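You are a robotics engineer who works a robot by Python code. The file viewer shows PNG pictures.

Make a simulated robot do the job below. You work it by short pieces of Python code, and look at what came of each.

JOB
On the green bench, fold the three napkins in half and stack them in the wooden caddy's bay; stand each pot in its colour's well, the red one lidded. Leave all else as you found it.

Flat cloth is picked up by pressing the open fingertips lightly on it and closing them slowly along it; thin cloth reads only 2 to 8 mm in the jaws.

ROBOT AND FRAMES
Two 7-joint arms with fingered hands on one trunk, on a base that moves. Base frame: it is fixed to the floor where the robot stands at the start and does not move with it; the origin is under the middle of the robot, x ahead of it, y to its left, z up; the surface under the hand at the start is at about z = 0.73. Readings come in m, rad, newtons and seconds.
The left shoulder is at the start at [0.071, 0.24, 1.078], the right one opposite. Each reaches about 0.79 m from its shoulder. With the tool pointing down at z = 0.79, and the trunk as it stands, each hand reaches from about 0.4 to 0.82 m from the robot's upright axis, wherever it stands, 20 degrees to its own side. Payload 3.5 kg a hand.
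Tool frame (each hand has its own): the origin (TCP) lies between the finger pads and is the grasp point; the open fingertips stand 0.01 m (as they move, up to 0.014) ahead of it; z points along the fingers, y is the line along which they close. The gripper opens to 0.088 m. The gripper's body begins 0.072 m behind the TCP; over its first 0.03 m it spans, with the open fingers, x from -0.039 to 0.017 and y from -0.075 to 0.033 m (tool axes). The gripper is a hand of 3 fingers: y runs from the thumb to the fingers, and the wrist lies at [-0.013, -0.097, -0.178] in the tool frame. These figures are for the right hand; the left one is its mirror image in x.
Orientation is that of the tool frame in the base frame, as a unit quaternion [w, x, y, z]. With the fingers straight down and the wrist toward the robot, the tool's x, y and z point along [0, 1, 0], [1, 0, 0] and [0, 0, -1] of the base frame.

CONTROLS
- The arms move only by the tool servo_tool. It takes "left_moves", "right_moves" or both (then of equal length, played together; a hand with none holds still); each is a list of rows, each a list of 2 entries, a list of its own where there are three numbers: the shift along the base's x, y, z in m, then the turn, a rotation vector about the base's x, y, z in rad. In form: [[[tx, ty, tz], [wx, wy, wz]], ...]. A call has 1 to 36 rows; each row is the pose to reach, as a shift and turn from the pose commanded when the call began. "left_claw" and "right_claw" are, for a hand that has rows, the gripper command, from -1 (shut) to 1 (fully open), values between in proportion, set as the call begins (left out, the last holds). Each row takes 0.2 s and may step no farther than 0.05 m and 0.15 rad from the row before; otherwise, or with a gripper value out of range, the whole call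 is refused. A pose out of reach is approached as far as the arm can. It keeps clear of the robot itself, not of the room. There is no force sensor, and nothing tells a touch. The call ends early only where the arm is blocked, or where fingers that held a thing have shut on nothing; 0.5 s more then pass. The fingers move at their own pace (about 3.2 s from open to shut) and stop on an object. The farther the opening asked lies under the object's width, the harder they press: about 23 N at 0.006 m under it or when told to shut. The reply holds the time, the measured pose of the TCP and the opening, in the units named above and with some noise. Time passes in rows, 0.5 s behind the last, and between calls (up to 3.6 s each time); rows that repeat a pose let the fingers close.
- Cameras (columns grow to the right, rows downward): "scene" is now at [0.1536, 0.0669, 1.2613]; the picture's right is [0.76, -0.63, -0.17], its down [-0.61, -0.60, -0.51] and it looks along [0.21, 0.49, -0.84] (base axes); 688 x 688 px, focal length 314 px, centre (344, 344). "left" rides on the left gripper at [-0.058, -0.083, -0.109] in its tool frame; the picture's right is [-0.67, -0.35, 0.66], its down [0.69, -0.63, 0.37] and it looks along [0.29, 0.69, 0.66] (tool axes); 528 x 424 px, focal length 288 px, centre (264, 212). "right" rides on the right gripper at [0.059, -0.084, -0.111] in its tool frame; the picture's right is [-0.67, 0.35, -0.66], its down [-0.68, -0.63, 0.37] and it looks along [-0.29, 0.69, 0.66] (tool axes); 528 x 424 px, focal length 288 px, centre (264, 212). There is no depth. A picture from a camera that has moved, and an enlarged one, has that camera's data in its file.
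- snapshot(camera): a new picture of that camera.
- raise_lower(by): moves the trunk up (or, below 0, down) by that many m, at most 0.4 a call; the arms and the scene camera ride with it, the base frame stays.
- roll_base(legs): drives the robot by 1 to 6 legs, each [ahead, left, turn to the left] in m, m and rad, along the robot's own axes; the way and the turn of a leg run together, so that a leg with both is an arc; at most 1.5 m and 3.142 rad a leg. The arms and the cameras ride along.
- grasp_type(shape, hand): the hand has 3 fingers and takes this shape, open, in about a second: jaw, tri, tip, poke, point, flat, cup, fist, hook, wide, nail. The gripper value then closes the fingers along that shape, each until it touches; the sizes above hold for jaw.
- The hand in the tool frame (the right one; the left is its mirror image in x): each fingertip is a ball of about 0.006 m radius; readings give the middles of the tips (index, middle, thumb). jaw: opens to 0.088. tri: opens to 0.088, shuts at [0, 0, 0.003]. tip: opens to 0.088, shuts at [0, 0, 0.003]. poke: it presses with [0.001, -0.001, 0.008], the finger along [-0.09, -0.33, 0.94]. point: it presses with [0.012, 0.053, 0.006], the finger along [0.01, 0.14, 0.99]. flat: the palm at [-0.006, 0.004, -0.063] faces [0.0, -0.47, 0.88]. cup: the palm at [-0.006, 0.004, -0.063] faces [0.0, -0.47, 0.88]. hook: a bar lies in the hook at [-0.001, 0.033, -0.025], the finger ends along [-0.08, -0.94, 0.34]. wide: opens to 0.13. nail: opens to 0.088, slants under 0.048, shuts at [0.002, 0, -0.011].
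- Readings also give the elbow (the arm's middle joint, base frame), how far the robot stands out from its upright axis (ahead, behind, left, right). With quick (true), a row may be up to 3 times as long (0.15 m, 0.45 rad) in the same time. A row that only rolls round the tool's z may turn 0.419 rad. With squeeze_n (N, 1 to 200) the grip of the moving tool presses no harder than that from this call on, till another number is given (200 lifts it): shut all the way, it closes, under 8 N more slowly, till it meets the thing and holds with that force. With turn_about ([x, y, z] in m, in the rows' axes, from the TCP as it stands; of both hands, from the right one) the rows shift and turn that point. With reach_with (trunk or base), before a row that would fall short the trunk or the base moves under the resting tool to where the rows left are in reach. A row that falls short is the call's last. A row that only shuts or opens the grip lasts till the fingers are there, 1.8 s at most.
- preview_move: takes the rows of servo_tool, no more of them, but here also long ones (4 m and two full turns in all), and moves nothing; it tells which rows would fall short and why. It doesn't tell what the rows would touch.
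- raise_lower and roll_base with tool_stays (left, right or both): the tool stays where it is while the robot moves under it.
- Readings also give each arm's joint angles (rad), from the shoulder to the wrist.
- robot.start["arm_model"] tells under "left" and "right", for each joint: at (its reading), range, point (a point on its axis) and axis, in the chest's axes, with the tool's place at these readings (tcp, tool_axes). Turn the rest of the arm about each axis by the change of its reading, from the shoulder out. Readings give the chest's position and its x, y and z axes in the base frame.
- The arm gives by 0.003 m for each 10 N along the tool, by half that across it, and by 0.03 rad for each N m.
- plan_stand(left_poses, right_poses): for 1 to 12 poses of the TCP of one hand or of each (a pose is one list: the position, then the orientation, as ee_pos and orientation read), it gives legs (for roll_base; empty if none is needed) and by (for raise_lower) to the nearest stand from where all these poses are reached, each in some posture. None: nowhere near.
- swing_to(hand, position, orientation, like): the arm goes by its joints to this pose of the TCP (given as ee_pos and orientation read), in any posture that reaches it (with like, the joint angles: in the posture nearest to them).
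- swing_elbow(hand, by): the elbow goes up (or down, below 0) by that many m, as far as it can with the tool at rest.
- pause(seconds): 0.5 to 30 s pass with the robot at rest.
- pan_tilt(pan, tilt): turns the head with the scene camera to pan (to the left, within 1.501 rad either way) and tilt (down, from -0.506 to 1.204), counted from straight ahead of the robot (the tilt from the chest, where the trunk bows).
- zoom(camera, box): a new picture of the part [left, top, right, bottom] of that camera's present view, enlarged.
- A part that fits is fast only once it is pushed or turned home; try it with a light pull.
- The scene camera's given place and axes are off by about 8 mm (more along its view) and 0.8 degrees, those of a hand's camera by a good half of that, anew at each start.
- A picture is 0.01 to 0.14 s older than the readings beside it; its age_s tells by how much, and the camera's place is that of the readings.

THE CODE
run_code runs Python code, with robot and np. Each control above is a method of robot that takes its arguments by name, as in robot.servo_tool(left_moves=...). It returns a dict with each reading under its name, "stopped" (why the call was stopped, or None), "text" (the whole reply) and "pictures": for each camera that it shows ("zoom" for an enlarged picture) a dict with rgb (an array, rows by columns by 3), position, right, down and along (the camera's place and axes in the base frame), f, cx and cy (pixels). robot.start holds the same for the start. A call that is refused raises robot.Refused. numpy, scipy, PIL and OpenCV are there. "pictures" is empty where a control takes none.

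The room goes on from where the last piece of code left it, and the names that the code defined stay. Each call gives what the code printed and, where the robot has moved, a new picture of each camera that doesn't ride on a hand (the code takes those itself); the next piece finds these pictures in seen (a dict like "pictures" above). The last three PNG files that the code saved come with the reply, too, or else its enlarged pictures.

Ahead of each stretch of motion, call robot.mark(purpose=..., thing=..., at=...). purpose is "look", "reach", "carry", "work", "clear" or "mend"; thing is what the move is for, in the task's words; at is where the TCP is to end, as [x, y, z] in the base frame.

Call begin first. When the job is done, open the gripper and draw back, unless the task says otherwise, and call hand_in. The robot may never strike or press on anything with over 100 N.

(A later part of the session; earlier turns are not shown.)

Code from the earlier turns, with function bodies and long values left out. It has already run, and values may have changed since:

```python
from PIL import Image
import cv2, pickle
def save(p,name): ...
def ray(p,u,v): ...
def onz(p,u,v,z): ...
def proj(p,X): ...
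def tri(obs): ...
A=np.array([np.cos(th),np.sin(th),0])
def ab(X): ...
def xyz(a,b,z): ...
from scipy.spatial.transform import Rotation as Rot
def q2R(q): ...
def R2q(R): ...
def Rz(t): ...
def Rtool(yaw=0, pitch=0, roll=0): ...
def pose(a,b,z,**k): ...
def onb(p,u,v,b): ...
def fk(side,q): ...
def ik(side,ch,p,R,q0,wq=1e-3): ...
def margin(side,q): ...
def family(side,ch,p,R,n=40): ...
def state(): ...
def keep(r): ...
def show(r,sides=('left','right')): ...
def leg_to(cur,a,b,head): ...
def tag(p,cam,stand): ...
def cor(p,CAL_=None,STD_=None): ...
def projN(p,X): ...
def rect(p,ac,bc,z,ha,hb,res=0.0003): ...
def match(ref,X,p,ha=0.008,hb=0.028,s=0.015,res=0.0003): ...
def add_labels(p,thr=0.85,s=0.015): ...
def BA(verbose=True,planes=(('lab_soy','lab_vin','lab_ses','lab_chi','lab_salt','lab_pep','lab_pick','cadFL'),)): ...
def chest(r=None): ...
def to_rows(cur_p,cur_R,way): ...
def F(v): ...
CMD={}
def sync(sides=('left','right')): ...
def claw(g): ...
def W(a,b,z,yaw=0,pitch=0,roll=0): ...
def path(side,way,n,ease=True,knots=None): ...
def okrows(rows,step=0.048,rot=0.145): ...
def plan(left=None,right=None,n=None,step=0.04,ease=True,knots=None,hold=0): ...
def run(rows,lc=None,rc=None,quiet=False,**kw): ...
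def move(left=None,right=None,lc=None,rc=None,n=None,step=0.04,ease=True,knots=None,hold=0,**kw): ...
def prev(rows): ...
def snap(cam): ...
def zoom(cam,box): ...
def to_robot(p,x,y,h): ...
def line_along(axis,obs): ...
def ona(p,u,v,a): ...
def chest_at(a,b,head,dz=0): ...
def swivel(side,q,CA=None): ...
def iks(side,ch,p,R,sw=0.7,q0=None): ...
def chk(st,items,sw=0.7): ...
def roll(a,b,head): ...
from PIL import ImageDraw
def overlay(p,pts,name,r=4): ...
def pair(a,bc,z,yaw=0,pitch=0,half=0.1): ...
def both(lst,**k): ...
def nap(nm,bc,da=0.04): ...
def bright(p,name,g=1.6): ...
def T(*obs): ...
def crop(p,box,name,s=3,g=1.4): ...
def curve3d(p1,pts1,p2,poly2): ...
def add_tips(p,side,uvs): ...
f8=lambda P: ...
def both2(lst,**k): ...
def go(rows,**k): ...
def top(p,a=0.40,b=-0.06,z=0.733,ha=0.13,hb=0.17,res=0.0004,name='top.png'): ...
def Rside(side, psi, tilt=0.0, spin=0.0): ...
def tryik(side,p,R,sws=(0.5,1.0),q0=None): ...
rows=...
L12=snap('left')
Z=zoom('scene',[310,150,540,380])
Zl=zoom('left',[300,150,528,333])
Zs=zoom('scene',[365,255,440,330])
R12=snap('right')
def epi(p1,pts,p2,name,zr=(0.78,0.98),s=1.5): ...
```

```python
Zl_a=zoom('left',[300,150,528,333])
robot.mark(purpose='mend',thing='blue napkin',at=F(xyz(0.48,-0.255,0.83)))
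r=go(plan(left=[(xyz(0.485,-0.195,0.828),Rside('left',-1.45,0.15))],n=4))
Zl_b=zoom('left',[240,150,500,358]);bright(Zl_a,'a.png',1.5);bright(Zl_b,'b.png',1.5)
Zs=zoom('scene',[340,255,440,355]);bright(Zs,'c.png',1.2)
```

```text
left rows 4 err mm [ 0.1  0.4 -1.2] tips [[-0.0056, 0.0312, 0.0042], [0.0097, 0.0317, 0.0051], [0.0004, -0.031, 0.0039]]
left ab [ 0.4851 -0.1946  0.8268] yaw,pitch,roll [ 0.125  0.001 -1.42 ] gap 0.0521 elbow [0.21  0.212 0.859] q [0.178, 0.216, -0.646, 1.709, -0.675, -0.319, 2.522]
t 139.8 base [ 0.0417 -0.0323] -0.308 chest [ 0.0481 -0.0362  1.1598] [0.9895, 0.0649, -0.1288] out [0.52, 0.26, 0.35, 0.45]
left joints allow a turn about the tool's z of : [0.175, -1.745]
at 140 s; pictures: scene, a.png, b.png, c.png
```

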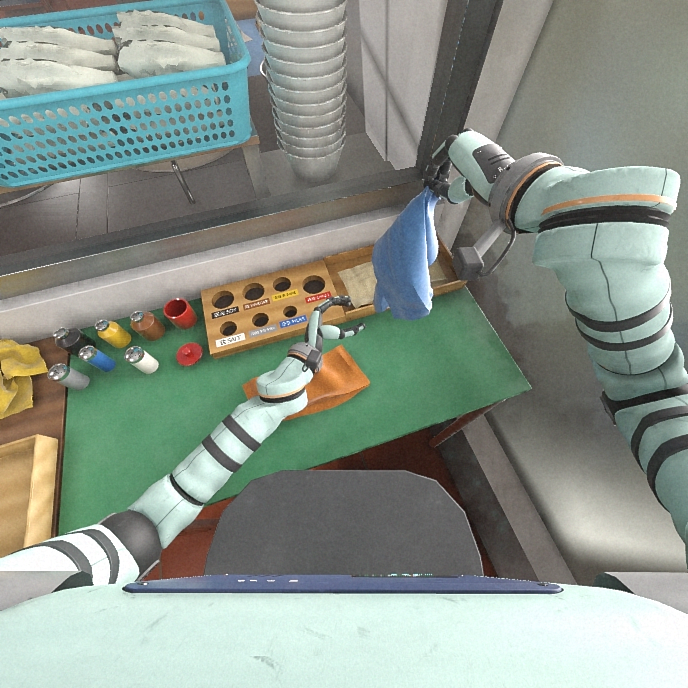

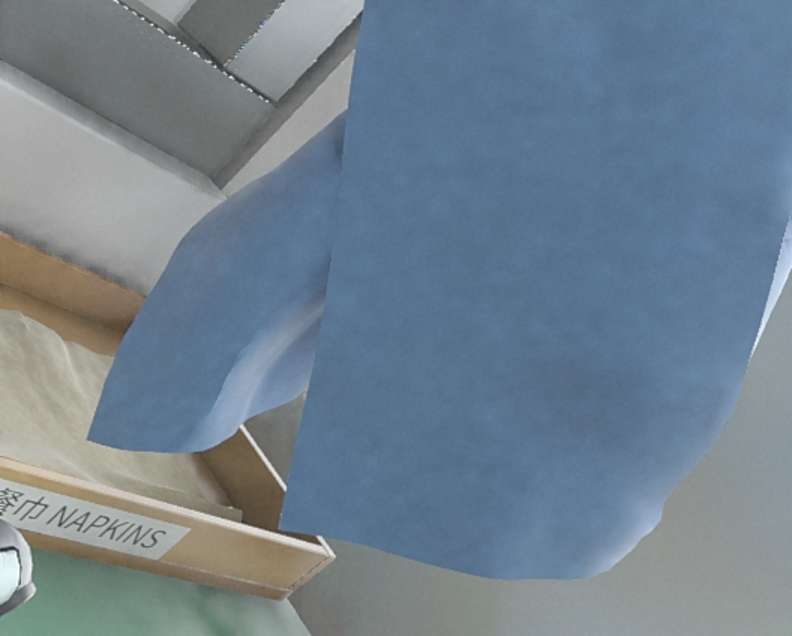

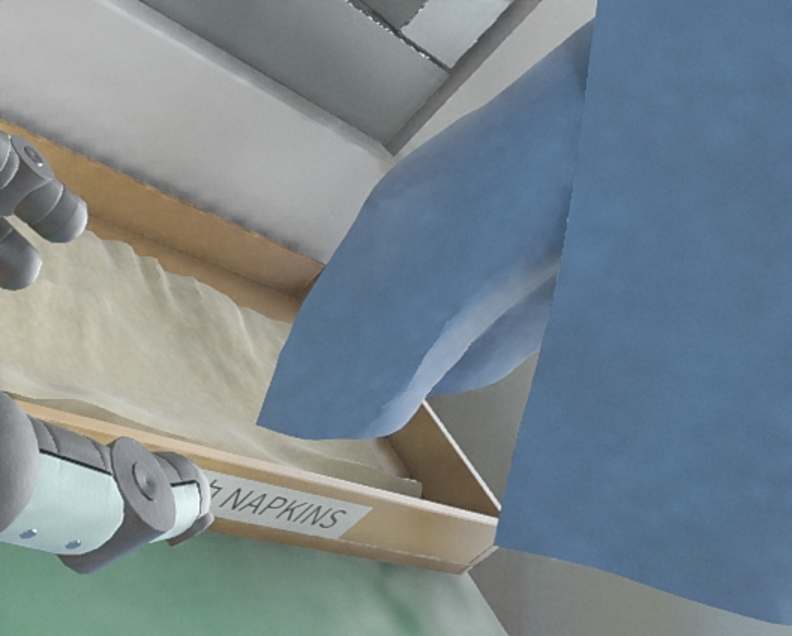

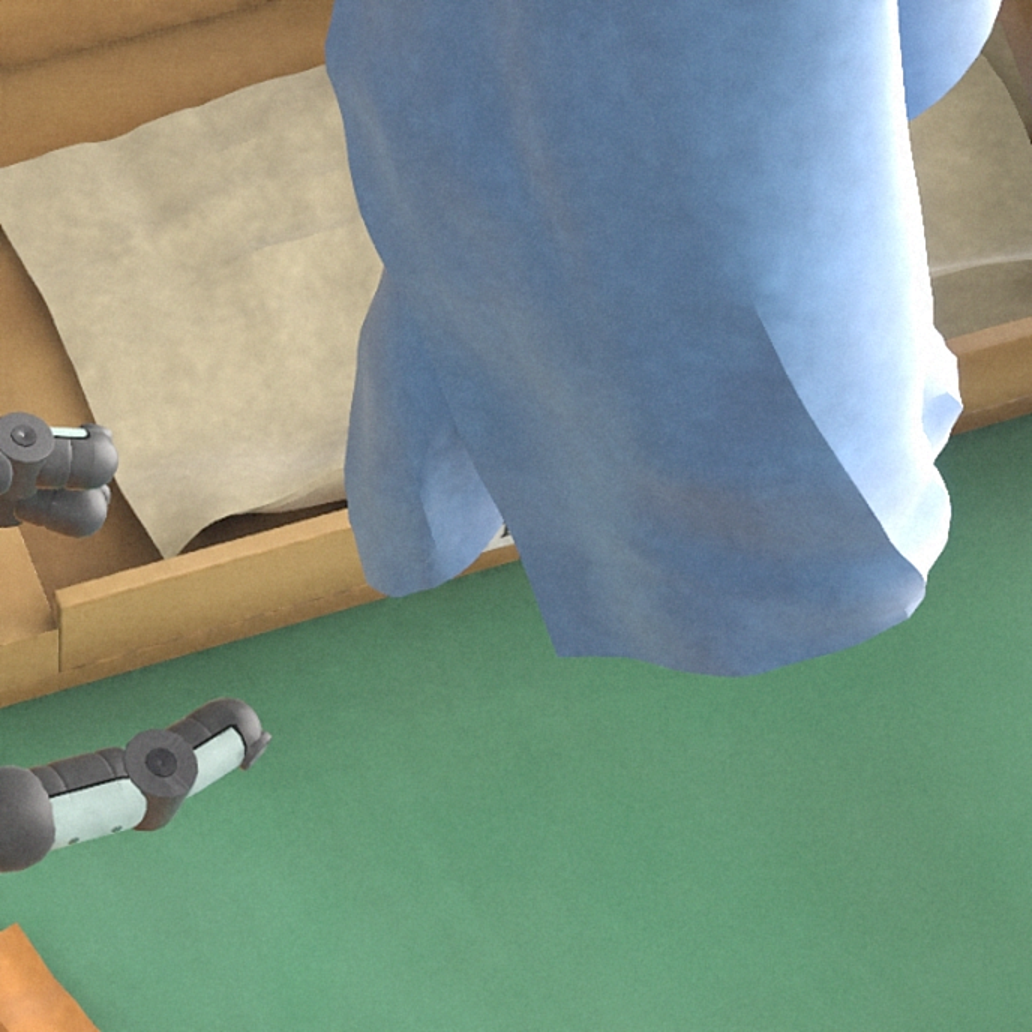

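```python
for nm,a_,b_ in [('A',(88,440),(257,424)),('A edge kink',(180,240),(373,188)),('A lower',(200,452),(375,438)),('P',(280,530),(496,547))]:
    print(nm);X=T((Zl_a,a_[0]/1.5,a_[1]/1.5),(Zl_b,b_[0]/1.5,b_[1]/1.5));print(proj(cor(Zs),X)*1.5)
T((Zl_b,496/1.5,547/1.5),(Zs,557/1.5,656/1.5))
epi(Zl_b,np.array([(257,424),(300,310),(373,188),(340,440),(400,430),(496,547)])/1.5,Zs,'a.png')
```

```text
A
[ 0.5046 -0.2798  0.8006] 3.1
[505.5153 490.6112]
A edge kink
[ 0.4994 -0.2433  0.8712] 2.5
[376.1676 336.0113]
A lower
[ 0.5122 -0.335   0.8031] 4.4
[745.5593 386.8859]
P
[ 0.4499 -0.2859  0.8332] 1.1
[665.5644 611.9642]
[ 0.4404 -0.2593  0.8437] 3.6
at 140 s; pictures: a.png
```

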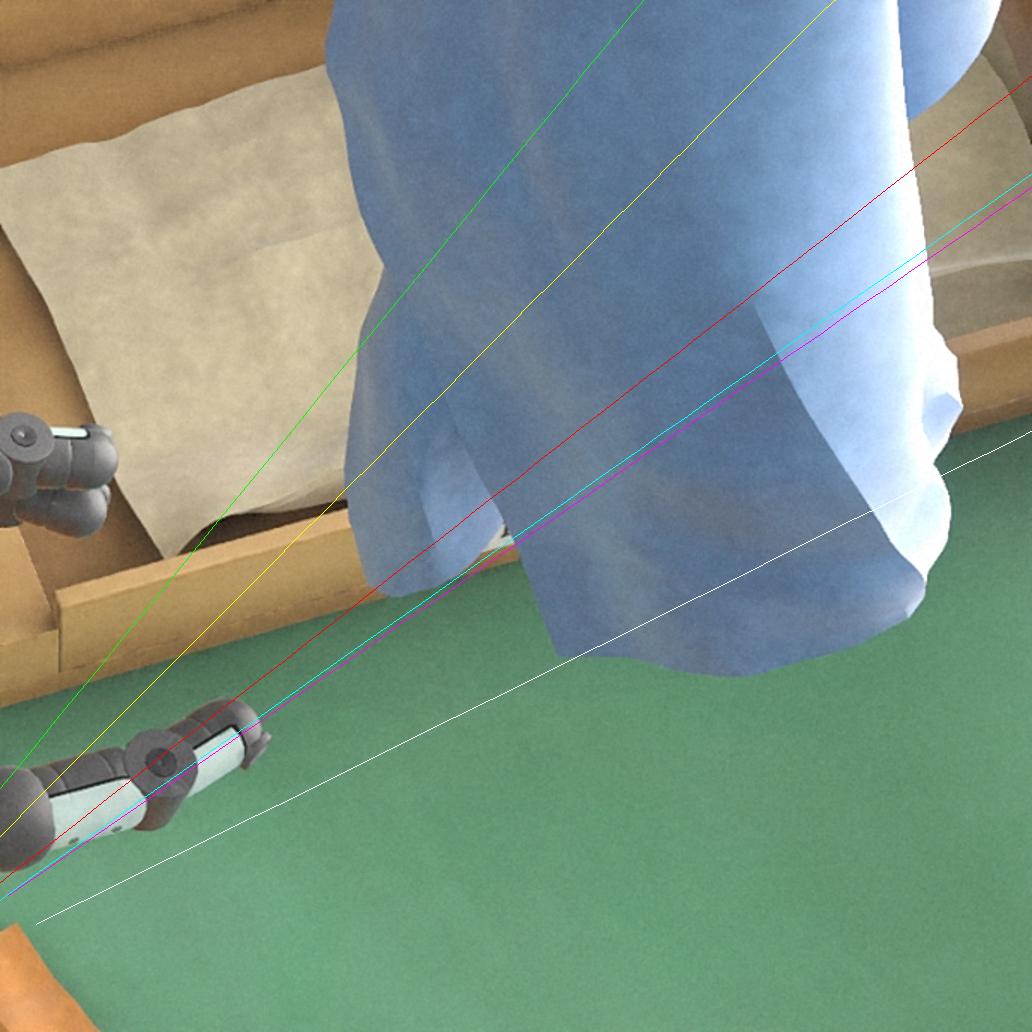

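```python
r=go(plan(left=[(xyz(0.479,-0.222,0.838),Rside('left',-1.48,0.15)),(xyz(0.478,-0.255,0.841),Rside('left',-1.5,0.15))],n=6),lc=claw(0.034))
Zl_c=zoom('left',[200,150,420,326]);bright(Zl_c,'b.png',1.5)
Zs=zoom('scene',[345,260,425,340]);bright(Zs,'c.png',1.2)
```

```text
left rows 6 err mm [ 0.6  0.5 -1.5] tips [[-0.0056, 0.0229, 0.0044], [0.0089, 0.0233, 0.0034], [0.0, -0.0244, 0.0024]]
left ab [ 0.4786 -0.2545  0.8395] yaw,pitch,roll [ 0.081 -0.002 -1.417] gap 0.033 elbow [0.229 0.169 0.861] q [0.286, 0.11, -0.693, 1.611, -0.621, -0.372, 2.471]
t 141.6 base [ 0.0417 -0.0323] -0.308 chest [ 0.0481 -0.0366  1.1598] [0.9895, 0.0649, -0.129] out [0.53, 0.26, 0.32, 0.45]
left joints allow a turn about the tool's z of : [0.175, -1.571]
at 142 s; pictures: scene, b.png, c.png
```

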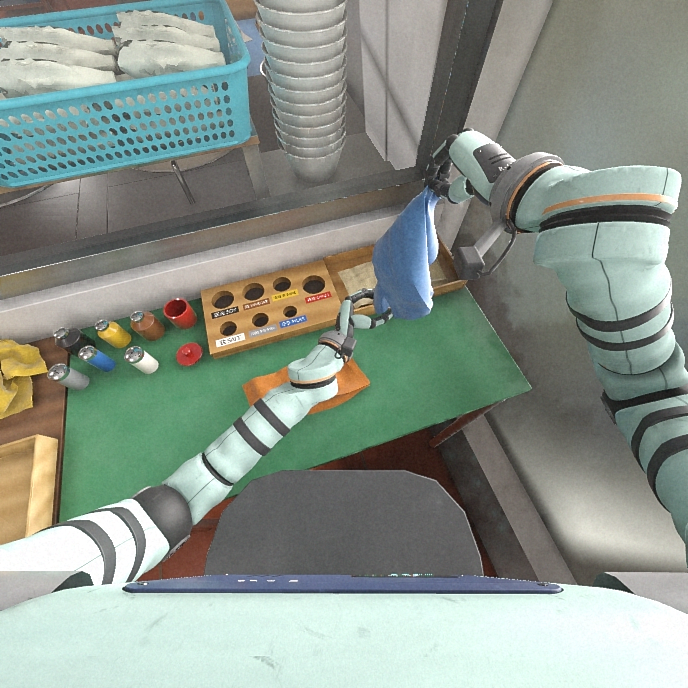

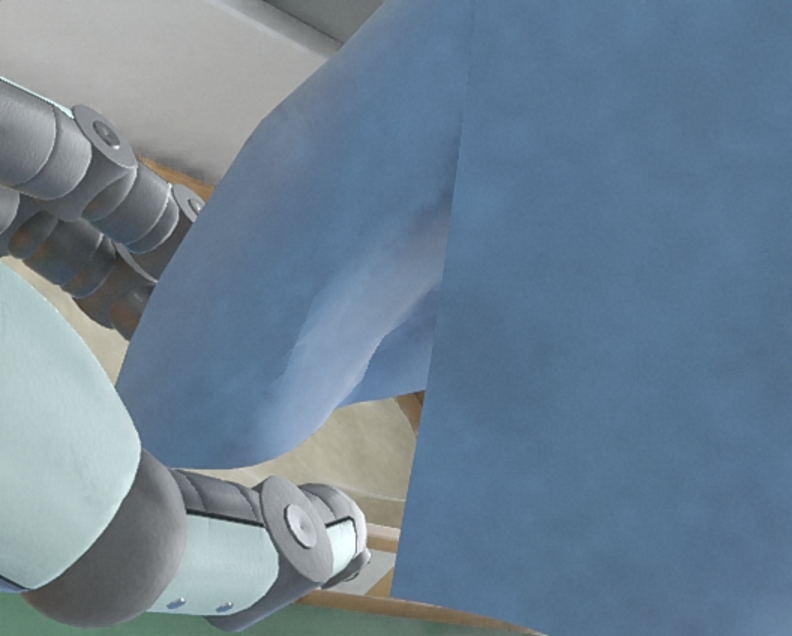

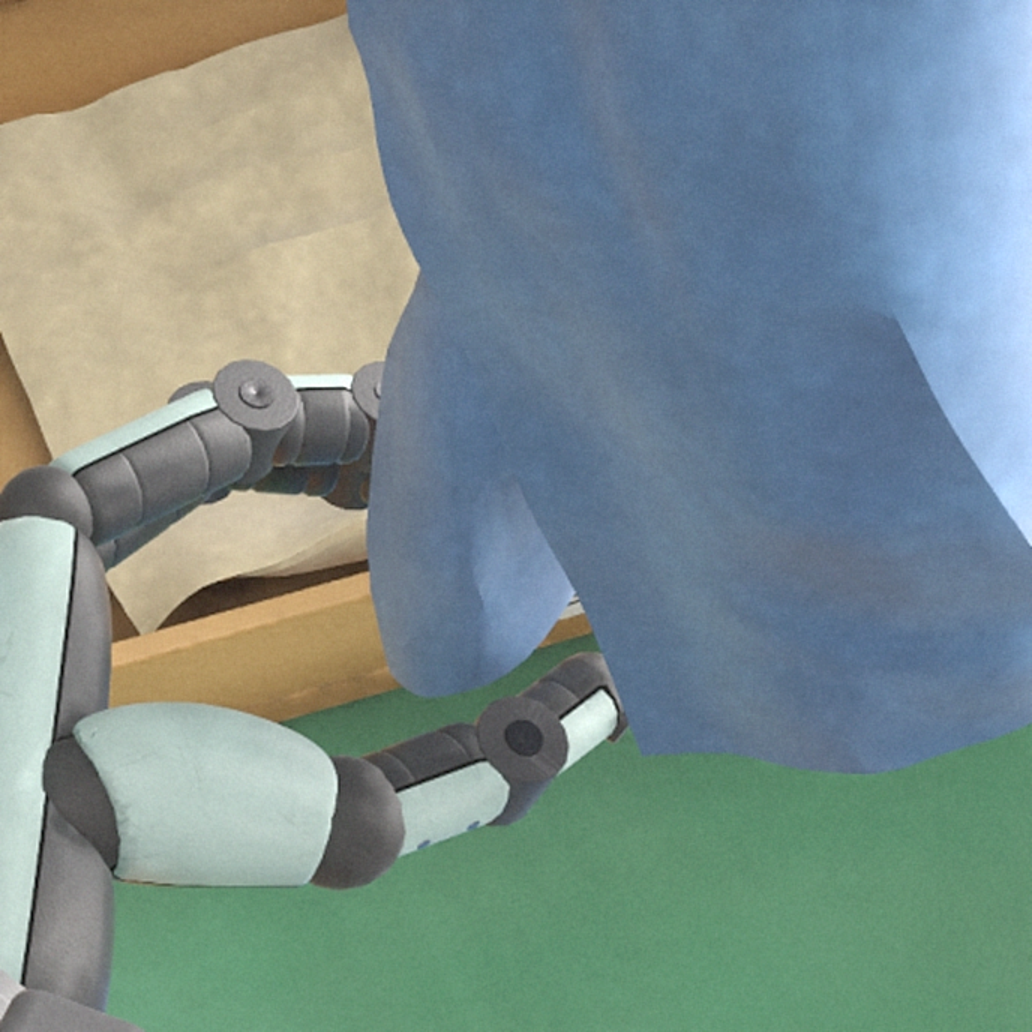

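```python
def curve3d(p1,pts1,p2,poly2,zr=(0.73,0.81)):
    c1,c2=cor(p1),cor(p2);poly2=np.array(poly2,float);out=[]
    dense=np.concatenate([np.linspace(poly2[i],poly2[i+1],30) for i in range(len(poly2)-1)])
    for u,v in pts1:
        zs=np.arange(zr[0],zr[1],0.0005);X=np.array([onz(c1,u,v,z) for z in zs]);uv=projN(c2,X)
        d=np.linalg.norm(uv[:,None]-dense[None],axis=2).min(1);i=d.argmin();out.append(X[i]);print((round(u),round(v)),ab(X[i]),round(d[i],1))
    return out
curve3d(Zs,np.array([(398,682),(425,696),(470,688),(520,660),(560,620)])/1.5,Zl_c,np.array([(90,452),(175,468),(240,468),(290,448),(340,408),(425,388)])/1.5,(0.79,0.88))
curve3d(Zs,np.array([(380,630),(368,540),(375,420),(390,340)])/1.5,Zl_c,np.array([(90,452),(118,385),(160,280),(245,145),(330,60),(385,0)])/1.5,(0.79,0.95))
T((Zl_c,245/1.5,145/1.5),(Zl_a,180/1.5,240/1.5));T((Zl_c,391/1.5,596/1.5),(Zs,638/1.5,754/1.5))
```

```text
(265, 455) [ 0.4765 -0.2385  0.8215] 0.6
(283, 464) [ 0.4677 -0.2387  0.8305] 0.5
(313, 459) [ 0.4652 -0.2446  0.8335] 0.5
(347, 440) [ 0.4527 -0.2446  0.859 ] 0.1
(373, 413) [ 0.4788 -0.2656  0.823 ] 0.5
(253, 420) [ 0.4784 -0.2351  0.8345] 0.5
(245, 360) [ 0.484  -0.2339  0.8505] 0.6
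(250, 280) [ 0.4715 -0.2261  0.8985] 0.4
(260, 227) [ 0.4821 -0.2319  0.9005] 10.1
[ 0.4908 -0.2359  0.8725] 5.6
[ 0.4396 -0.2598  0.8455] 4.4
at 142 s; pictures: none, as the robot has not moved
```

```python
r=move(left=[(xyz(0.475,-0.253,0.844),Rside('left',-1.5,0.15))],n=2,hold=5,lc=-1)
robot.mark(purpose='mend',thing='blue napkin',at=F(xyz(0.49,-0.19,1.10)))
rows=plan(left=[(xyz(0.48,-0.20,0.96),Rz(0)@Rot.from_rotvec(A*-0.75).as_matrix()@Rtool(-0.1,0.35)),W(0.49,-0.185,1.10,-0.2,0.65)],right=[W(0.47,-0.35,1.06,0.05,0.55),W(0.47,-0.385,1.01,0.05,0.5)],n=13,knots=[0,0.5,1])
print([round(np.linalg.norm(CMD['left'][0]+l[0]-CMD['right'][0]-rr[0]),3) for l,rr in zip(rows['left'],rows['right'])])
r=go(rows)
L12=snap('left');bright(L12,'a.png',1.2);R12=snap('right');bright(R12,'b.png',1.2)
```

```text
left rows 7 err mm [ 0.   0.8 -1.7] tips [[-0.0055, 0.0021, 0.0034], [0.0096, 0.001, 0.0036], [0.0015, -0.0044, 0.0043]]
left ab [ 0.475  -0.2522  0.8423] yaw,pitch,roll [ 0.081 -0.002 -1.417] gap 0.0 elbow [0.228 0.171 0.861] q [0.279, 0.119, -0.702, 1.635, -0.606, -0.389, 2.466]
t 143.7 base [ 0.0417 -0.0323] -0.308 chest [ 0.0481 -0.0365  1.1598] [0.9895, 0.0649, -0.1289] out [0.51, 0.26, 0.32, 0.45]
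left joints allow a turn about the tool's z of : [0.175, -1.571]
[np.float64(0.236), np.float64(0.225), np.float64(0.214), np.float64(0.202), np.float64(0.192), np.float64(0.184), np.float64(0.178), np.float64(0.177), np.float64(0.181), np.float64(0.19), np.float64(0.2), np.float64(0.211), np.float64(0.22)]
left rows 13 err mm [ 0.2  0.6 -1.5] tips [[-0.0061, -0.0006, 0.0029], [0.0085, -0.0003, 0.0035], [0.0023, 0.001, 0.0021]]
right rows 13 err mm [-0.8 -0.3 -1.3] tips [[0.0049, 0.011, 0.0042], [-0.0107, 0.0017, 0.002], [0.0011, 0.0049, -0.0029]]
left ab [ 0.4902 -0.1844  1.0985] yaw,pitch,roll [-0.199  0.652  0.002] gap 0.0 elbow [0.359 0.044 0.963] q [0.955, -0.028, -0.668, 2.122, 0.346, -2.459, 1.616]
right ab [ 0.4692 -0.3853  1.0087] yaw,pitch,roll [ 0.051  0.5   -0.003] gap 0.0 elbow [ 0.08  -0.497  0.957] q [0.471, 0.747, -0.12, 2.243, 0.984, -1.382, 0.784]
t 146.8 base [ 0.0417 -0.0323] -0.308 chest [ 0.0482 -0.0374  1.1597] [0.9895, 0.0649, -0.1292] out [0.55, 0.26, 0.31, 0.51]
left joints allow a turn about the tool's z of : [6.109, -0.349]
right joints allow a turn about the tool's z of : [1.571, -4.887]
at 147 s; pictures: scene, a.png, b.png
```

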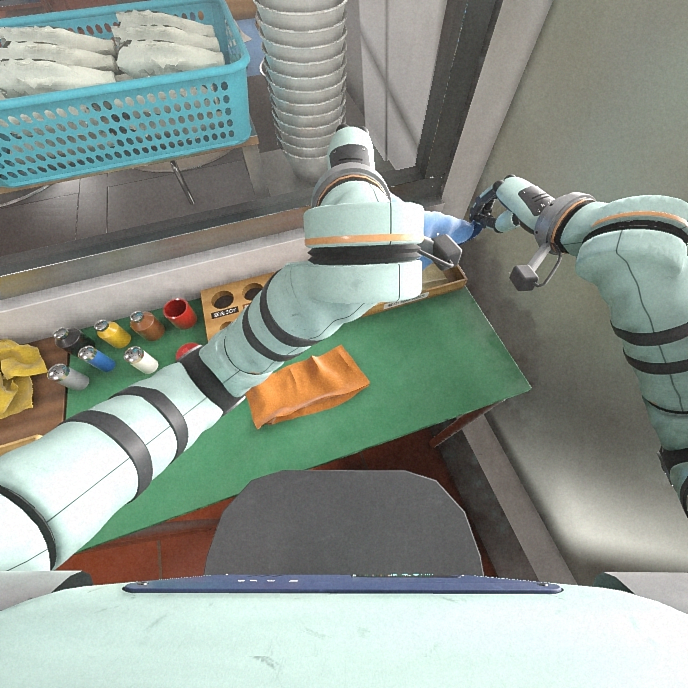

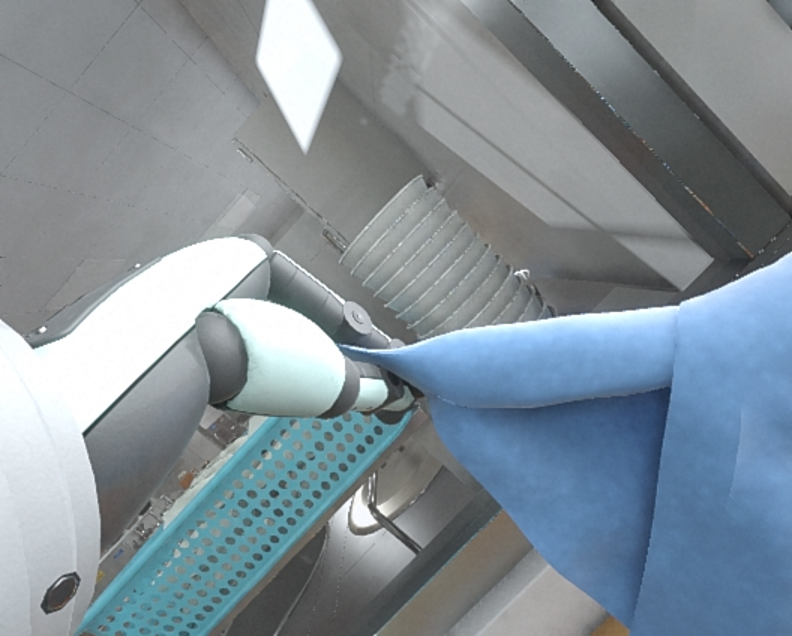

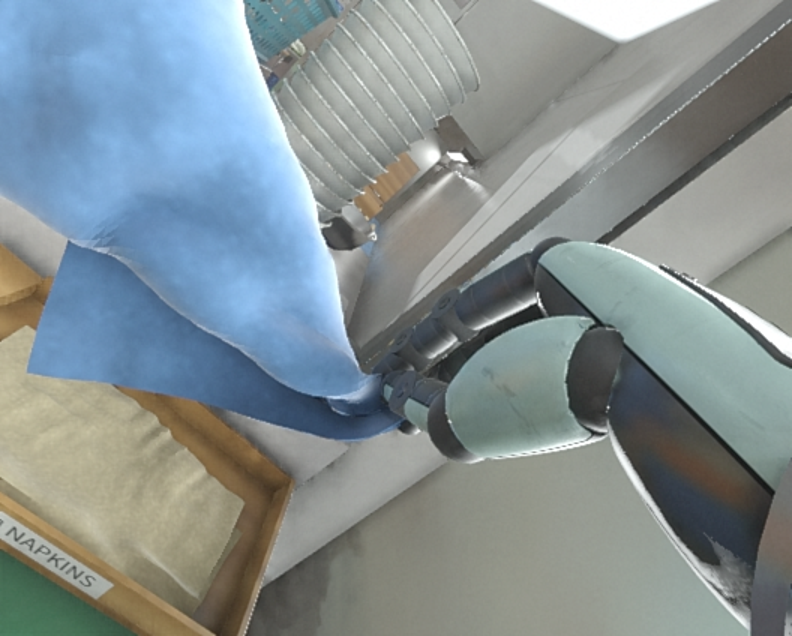

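```python
tryik('right',xyz(0.46,-0.32,0.87),Rside('right',1.2,0.15),(0.6,1.0))
tryik('right',xyz(0.48,-0.22,0.87),Rside('right',1.2,0.15),(0.6,1.0))
rows=plan(right=[(xyz(0.455,-0.375,0.95),Rot.from_rotvec(A*0.55).as_matrix()@Rtool(0.0,0.45)),(xyz(0.45,-0.325,0.875),Rside('right',1.2,0.15))],n=11)
rows['right']=[[[0.,0.,0.],[0.,0.,0.]]]*3+rows['right']
r=go(rows,rc=claw(0.045))
R12=snap('right');bright(R12,'b.png',1.2);L12=snap('left');bright(L12,'a.png',1.2)
```

```text
right [ 0.46 -0.32  0.87] sw 0.6 [ 0.18  0.46 -0.14  1.69  1.91 -0.77  0.42] 0.0 elbow [ 0.02 -0.41  0.88] wrist [ 0.31 -0.45  0.88]
right [ 0.46 -0.32  0.87] sw 1.0 [ 0.26  0.74 -0.44  1.69  2.27 -0.43  0.11] 0.0 elbow [ 0.02 -0.48  0.93] wrist [ 0.31 -0.45  0.88]
right [ 0.48 -0.22  0.87] sw 0.6 [ 0.25  0.44 -0.44  1.76  1.51 -0.44  0.63] 0.0 elbow [ 0.04 -0.41  0.88] wrist [ 0.33 -0.35  0.88]
right [ 0.48 -0.22  0.87] sw 1.0 [ 0.42  0.69 -0.75  1.77  1.41 -0.07  0.79] 0.0 elbow [ 0.07 -0.47  0.93] wrist [ 0.33 -0.35  0.88]
right rows 16 err mm [-0.1  0.1 -1.8] tips [[0.0054, 0.0294, 0.0033], [-0.009, 0.0289, 0.0033], [0.0005, -0.0287, 0.002]]
right ab [ 0.4499 -0.3249  0.8732] yaw,pitch,roll [-0.373 -0.002  1.421] gap 0.0449 elbow [ 0.013 -0.393  0.877] q [0.14, 0.387, -0.038, 1.73, 1.864, -0.89, 0.478]
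t 151.6 base [ 0.0417 -0.0323] -0.308 chest [ 0.0478 -0.037   1.1601] [0.9896, 0.0649, -0.1286] out [0.54, 0.26, 0.31, 0.42]
right joints allow a turn about the tool's z of : [2.443, -1.571]
at 152 s; pictures: scene, b.png, a.png
```

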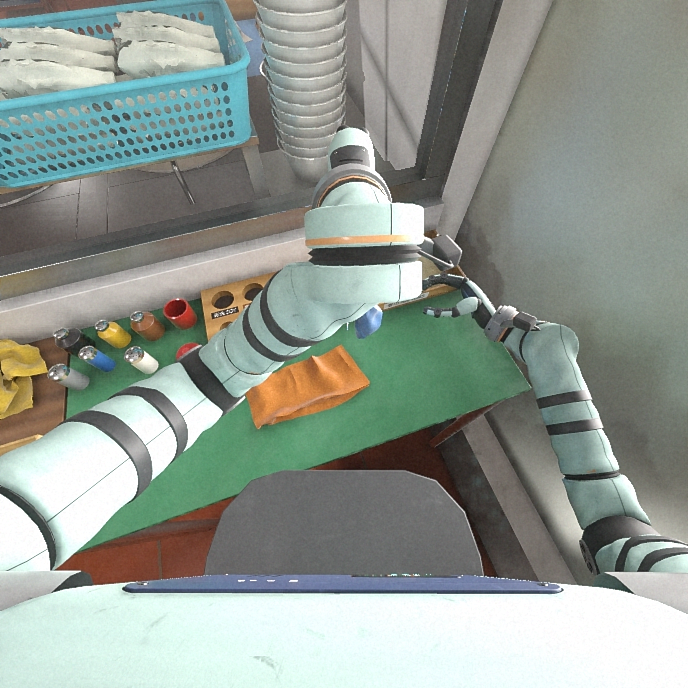

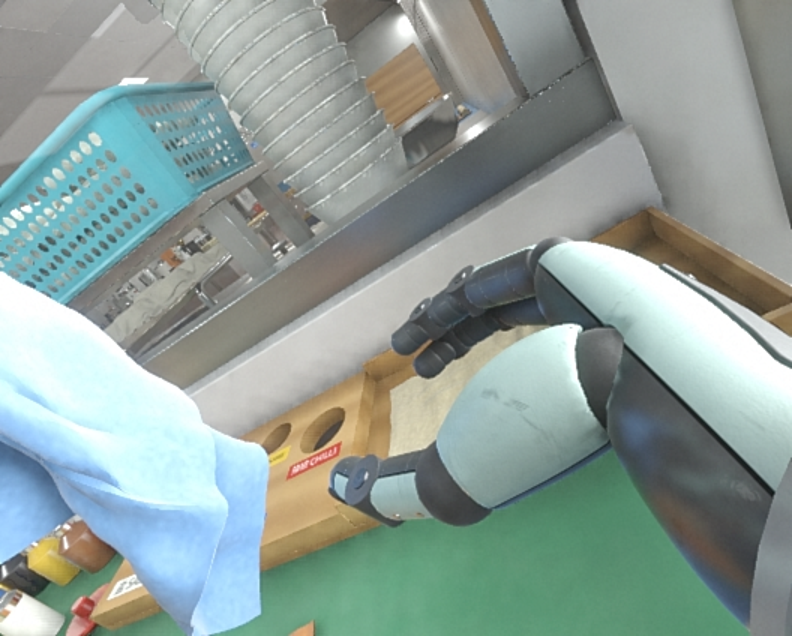

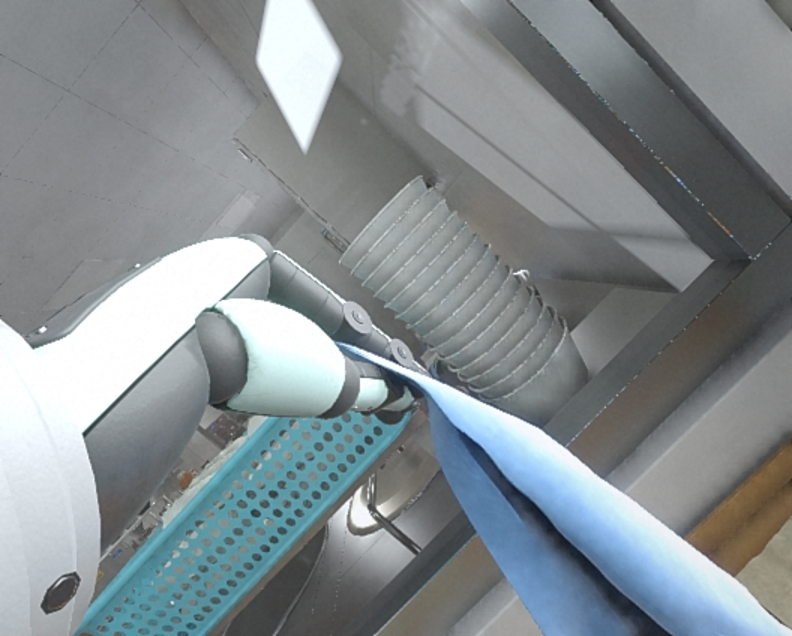

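```python
robot.mark(purpose='look',thing='blue napkin',at=F(CMD['right'][0]))
r=keep(robot.pan_tilt(pan=-1.0,tilt=0.95))
S=snap('scene')
uv=proj(cor(S),xyz(0.49,-0.19,0.9));print(uv)
Zs=zoom('scene',[max(0,uv[0]-110),uv[1]-110,max(0,uv[0]-110)+220,uv[1]+110]);save(Zs,'c.png')
Zr=zoom('right',[0,170,250,424]);save({'rgb':cv2.resize((255*(Zr['rgb']/255.)**1.6).astype(np.uint8),None,fx=1.5,fy=1.5,interpolation=cv2.INTER_CUBIC)},'b.png')
```

```text
[ 54.2474 398.355 ]
at 154 s; pictures: scene, c.png, b.png
```

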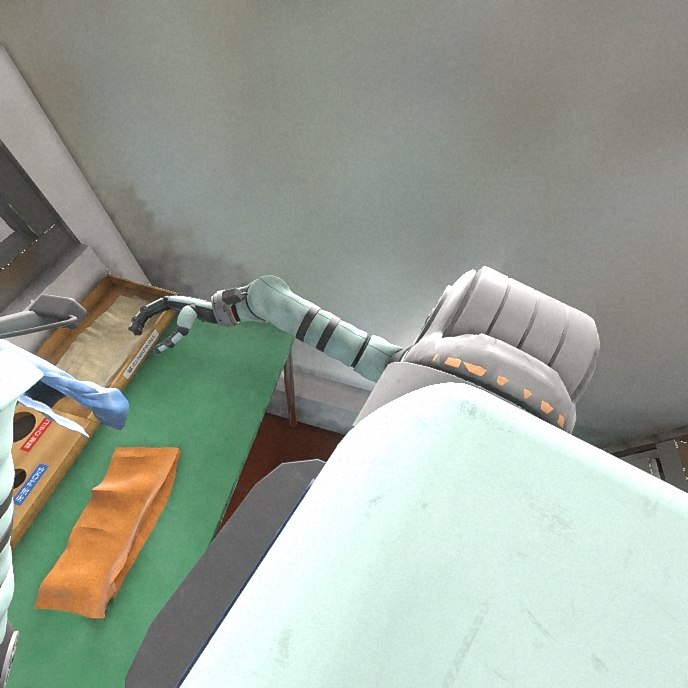

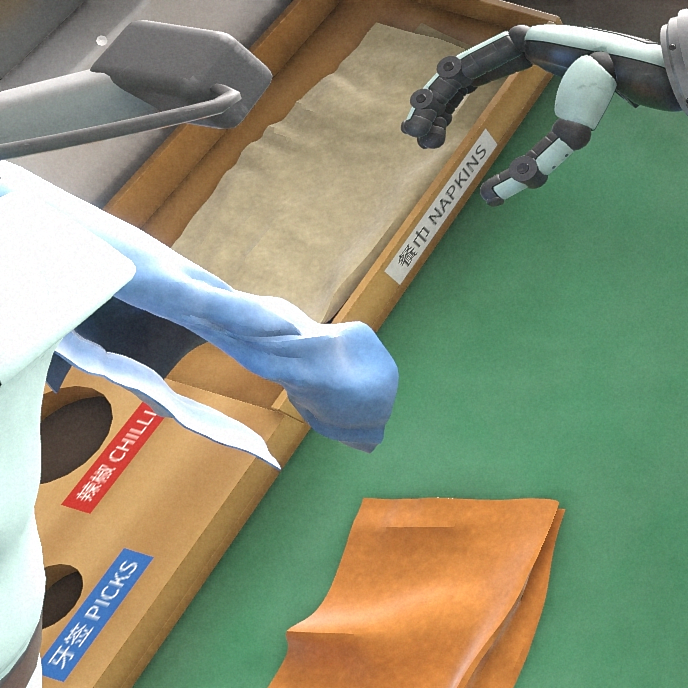

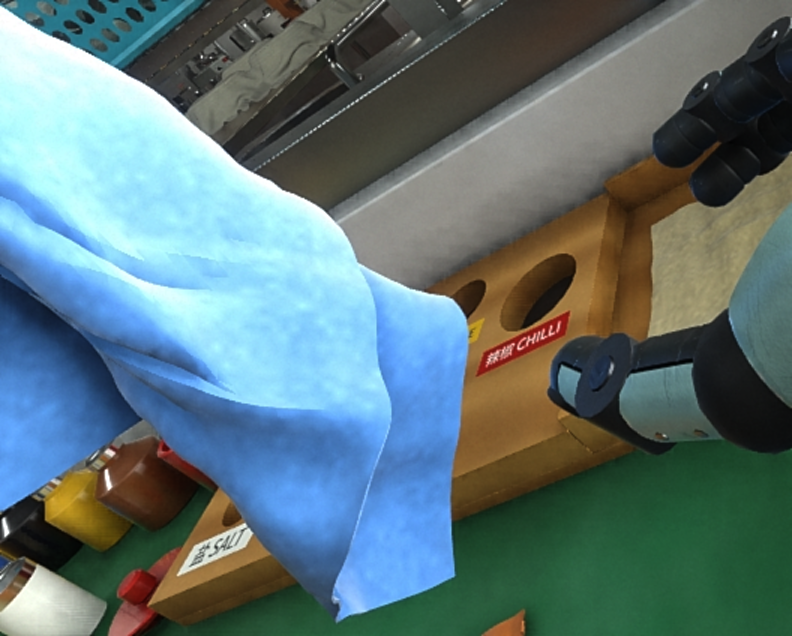

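```python
Zs2=zoom('scene',[55,360,145,450]);bright(Zs2,'c.png',0.9)
epi(Zr,np.array([(337,620),(455,576),(465,310),(390,420),(140,420),(0,500)])/1.5,Zs2,'a.png')
Zl=zoom('left',[264,200,528,424]);save({'rgb':cv2.resize(Zl['rgb'],None,fx=1.5,fy=1.5)},'b.png')
```

```text
at 155 s; pictures: c.png, a.png, b.png
```

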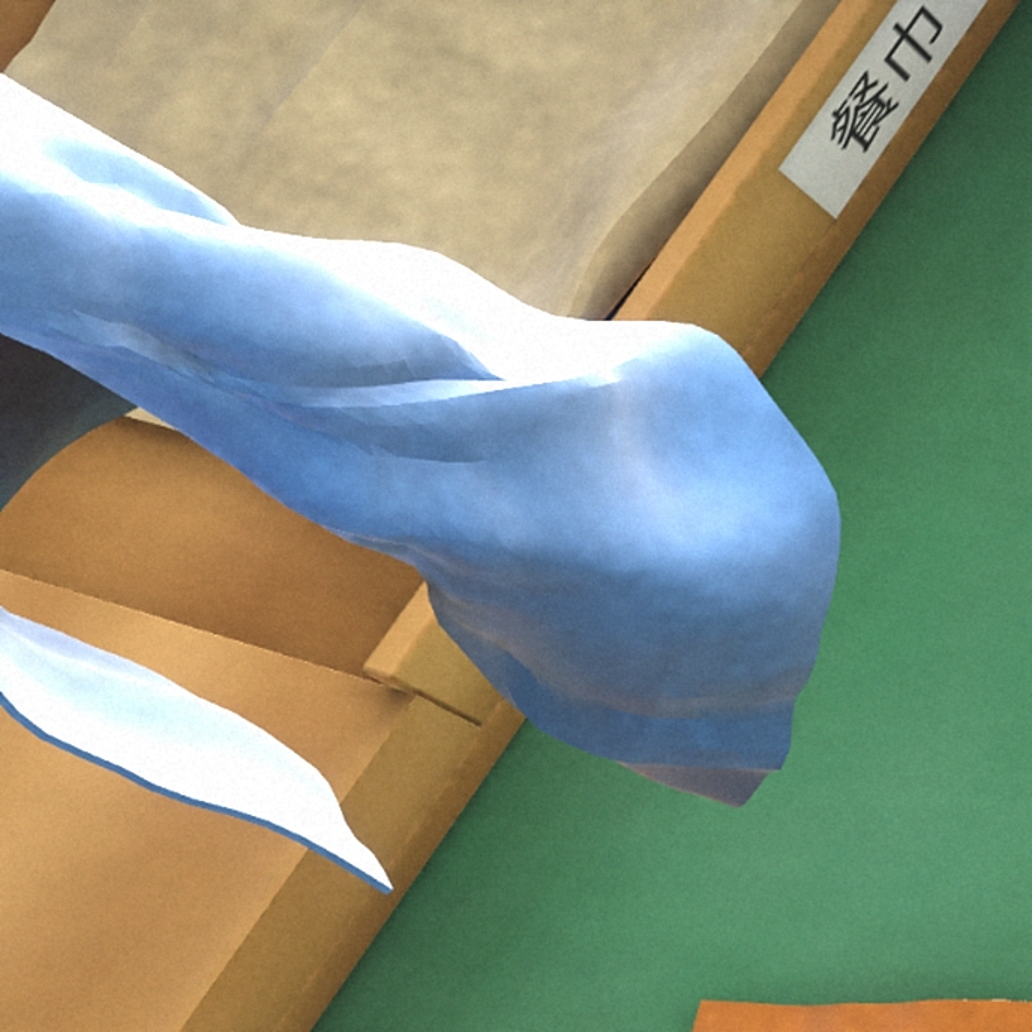

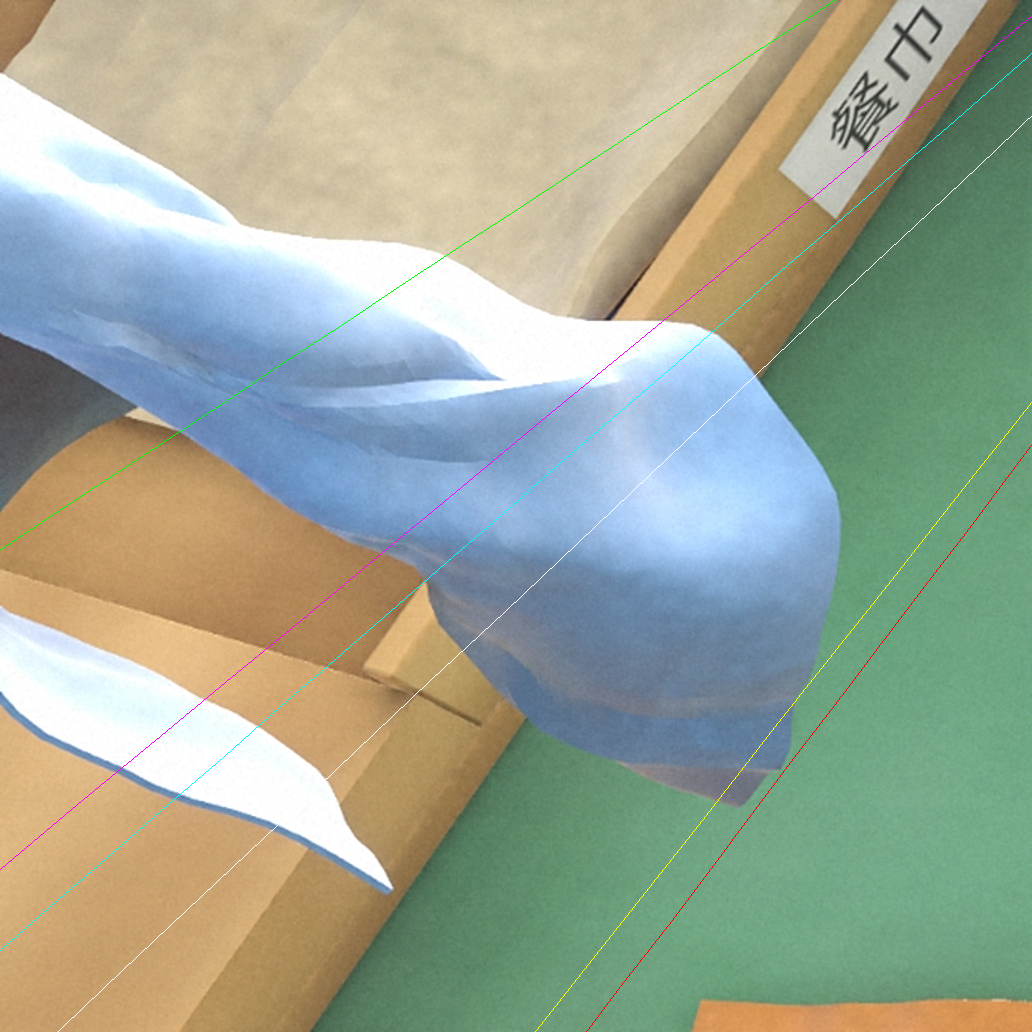

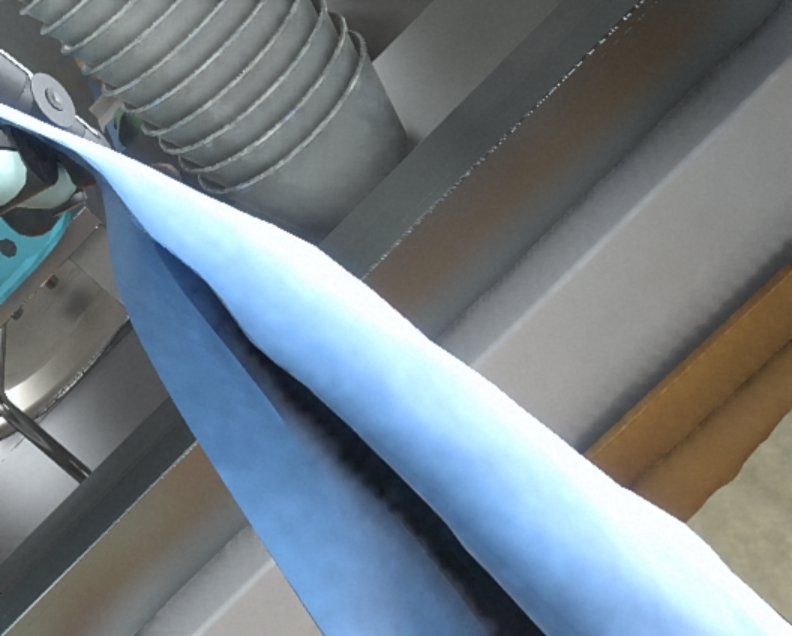

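```python
Apos=np.array(state()['left_ee_pos'])
for a_,b_ in [((337,620),(783,768)),((337,620),(745,805)),((455,576),(790,705)),((455,576),(745,805)),((390,420),(700,325)),((465,310),(430,250)),((140,420),(130,415)),((0,500),(325,778))]:
    X=T((Zr,a_[0]/1.5,a_[1]/1.5),(Zs2,b_[0]/1.5,b_[1]/1.5));print('   d',round(np.linalg.norm(X-Apos),3))
for z in (0.90,0.88,0.86,0.84):
    X=onz(cor(Zs2),391/1.5,890/1.5,z);print(ab(X),np.linalg.norm(X-Apos),proj(cor(R12),X))
```

```text
[ 0.4279 -0.1907  0.8255] 1.0
   d 0.28
[ 0.431  -0.1852  0.8222] 3.5
   d 0.283
[ 0.4482 -0.2017  0.7997] 0.8
   d 0.302
[ 0.4544 -0.1889  0.7884] 7.4
   d 0.312
[ 0.4503 -0.2348  0.8618] 3.5
   d 0.245
[ 0.4952 -0.2352  0.8533] 3.4
   d 0.25
[ 0.4529 -0.1915  0.908 ] 76.1
   d 0.194
[ 0.424  -0.1662  0.9069] 0.5
   d 0.204
[ 0.4143 -0.158   0.9   ] 0.21440339277650344 [-10.793  396.5917]
[ 0.4278 -0.1592  0.88  ] 0.2288425940599537 [ 38.294  389.0579]
[ 0.4414 -0.1603  0.86  ] 0.244826981894234 [ 78.1159 382.946 ]
[ 0.455  -0.1614  0.84  ] 0.26207397706778907 [111.0698 377.8883]
at 155 s; pictures: none, as the robot has not moved
```

```python
for yaw,p,b in [(0.15,0.75,-0.15),(0.3,0.9,-0.12)]:
    tryik('left',xyz(0.55,b,1.10),Rtool(yaw,p),(0.5,0.9))
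for psi,tilt,spin in [(0.75,0.15,0),(0.9,0.15,0),(0.75,0.15,0.4),(0.75,0.15,-0.4),(0.6,0.4,0.0)]:
    print(psi,tilt,spin);tryik('right',xyz(0.475,-0.15,0.915),Rside('right',psi,tilt,spin),(0.5,),q0=[0.3,0.4,-0.6,1.9,0.5,-0.5,1.8])
```

```text
left [ 0.55 -0.15  1.1 ] sw 0.5 [ 0.97 -0.01 -0.62  1.91  0.05 -2.42  1.68] 0.0 elbow [0.36 0.04 0.97] wrist [ 0.36 -0.17  1.16]
left [ 0.55 -0.15  1.1 ] sw 0.9 [ 1.12  0.17 -0.77  1.92  0.67 -2.86  2.26] 0.0001 elbow [0.41 0.07 1.01] wrist [ 0.36 -0.17  1.16]
left [ 0.55 -0.12  1.1 ] sw 0.5 [ 0.91  0.   -0.67  1.91 -0.21 -2.38  1.67] 0.0 elbow [0.36 0.06 0.95] wrist [ 0.36 -0.17  1.13]
left [ 0.55 -0.12  1.1 ] sw 0.9 [ 1.05  0.17 -0.81  1.91  0.39 -2.86  2.21] 0.0001 elbow [0.4  0.08 0.99] wrist [ 0.36 -0.17  1.13]
0.75 0.15 0
right [ 0.475 -0.15   0.915] sw 0.5 [ 0.32  0.37 -0.85  2.04 -0.43 -0.88  2.72] 0.0 elbow [ 0.06 -0.38  0.88] wrist [ 0.28 -0.2   0.93]
0.9 0.15 0
right [ 0.475 -0.15   0.915] sw 0.5 [ 0.29  0.39 -0.74  2.03 -0.23 -0.64  2.4 ] 0.0 elbow [ 0.05 -0.39  0.88] wrist [ 0.29 -0.23  0.93]
0.75 0.15 0.4
right [ 0.475 -0.15   0.915] sw 0.5 [ 0.37  0.35 -0.81  2.12  0.02 -1.18  2.86] 0.0 elbow [ 0.08 -0.38  0.88] wrist [ 0.28 -0.2   0.97]
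0.75 0.15 -0.4
right [ 0.475 -0.15   0.915] sw 0.5 [ 0.28  0.38 -0.82  1.93 -1.   -0.58  2.75] 0.0 elbow [ 0.05 -0.38  0.87] wrist [ 0.28 -0.21  0.89]
0.6 0.4 0.0
right [ 0.475 -0.15   0.915] sw 0.5 [ 0.43  0.31 -0.91  2.1  -0.14 -1.43  2.68] 0.0 elbow [ 0.1  -0.37  0.88] wrist [ 0.28 -0.17  0.97]
at 155 s; pictures: none, as the robot has not moved
```

```python
robot.mark(purpose='mend',thing='blue napkin',at=F(xyz(0.47,-0.135,0.92)))
rows=plan(left=[W(0.548,-0.135,1.10,0.2,0.8)],right=[(xyz(0.425,-0.195,0.918),Rside('right',0.82,0.2))],n=8)
r=go(rows)
Zr=zoom('right',[60,130,380,400]);save({'rgb':cv2.resize((255*(Zr['rgb']/255.)**1.4).astype(np.uint8),None,fx=1.5,fy=1.5,interpolation=cv2.INTER_CUBIC)},'b.png')
Zs2=zoom('scene',[0,380,160,540]);bright(Zs2,'c.png',0.9)
```

```text
left rows 8 err mm [ 0.5  0.5 -0.8] tips [[-0.0061, -0.0006, 0.0029], [0.0093, -0.0016, 0.0028], [0.0023, 0.001, 0.0021]]
right rows 8 err mm [ 0.1  0.9 -1.4] tips [[0.0054, 0.0294, 0.0033], [-0.009, 0.0289, 0.0033], [0.0005, -0.0287, 0.002]]
left ab [ 0.5485 -0.1345  1.0992] yaw,pitch,roll [0.197 0.804 0.003] gap 0.0 elbow [0.373 0.058 0.968] q [0.974, 0.037, -0.675, 1.943, 0.079, -2.512, 1.775]
right ab [ 0.4251 -0.1941  0.9166] yaw,pitch,roll [-0.751 -0.002  1.372] gap 0.0449 elbow [-0.042 -0.23   0.861] q [-0.18, -0.058, -0.339, 2.224, 0.522, -0.7, 1.169]
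t 157.5 base [ 0.0417 -0.0323] -0.308 chest [ 0.0478 -0.0363  1.1596] [0.9895, 0.0648, -0.1288] out [0.53, 0.26, 0.31, 0.3]
left joints allow a turn about the tool's z of : [6.283, -0.524]
right joints allow a turn about the tool's z of : [0.0, -4.887]
at 158 s; pictures: scene, b.png, c.png
```

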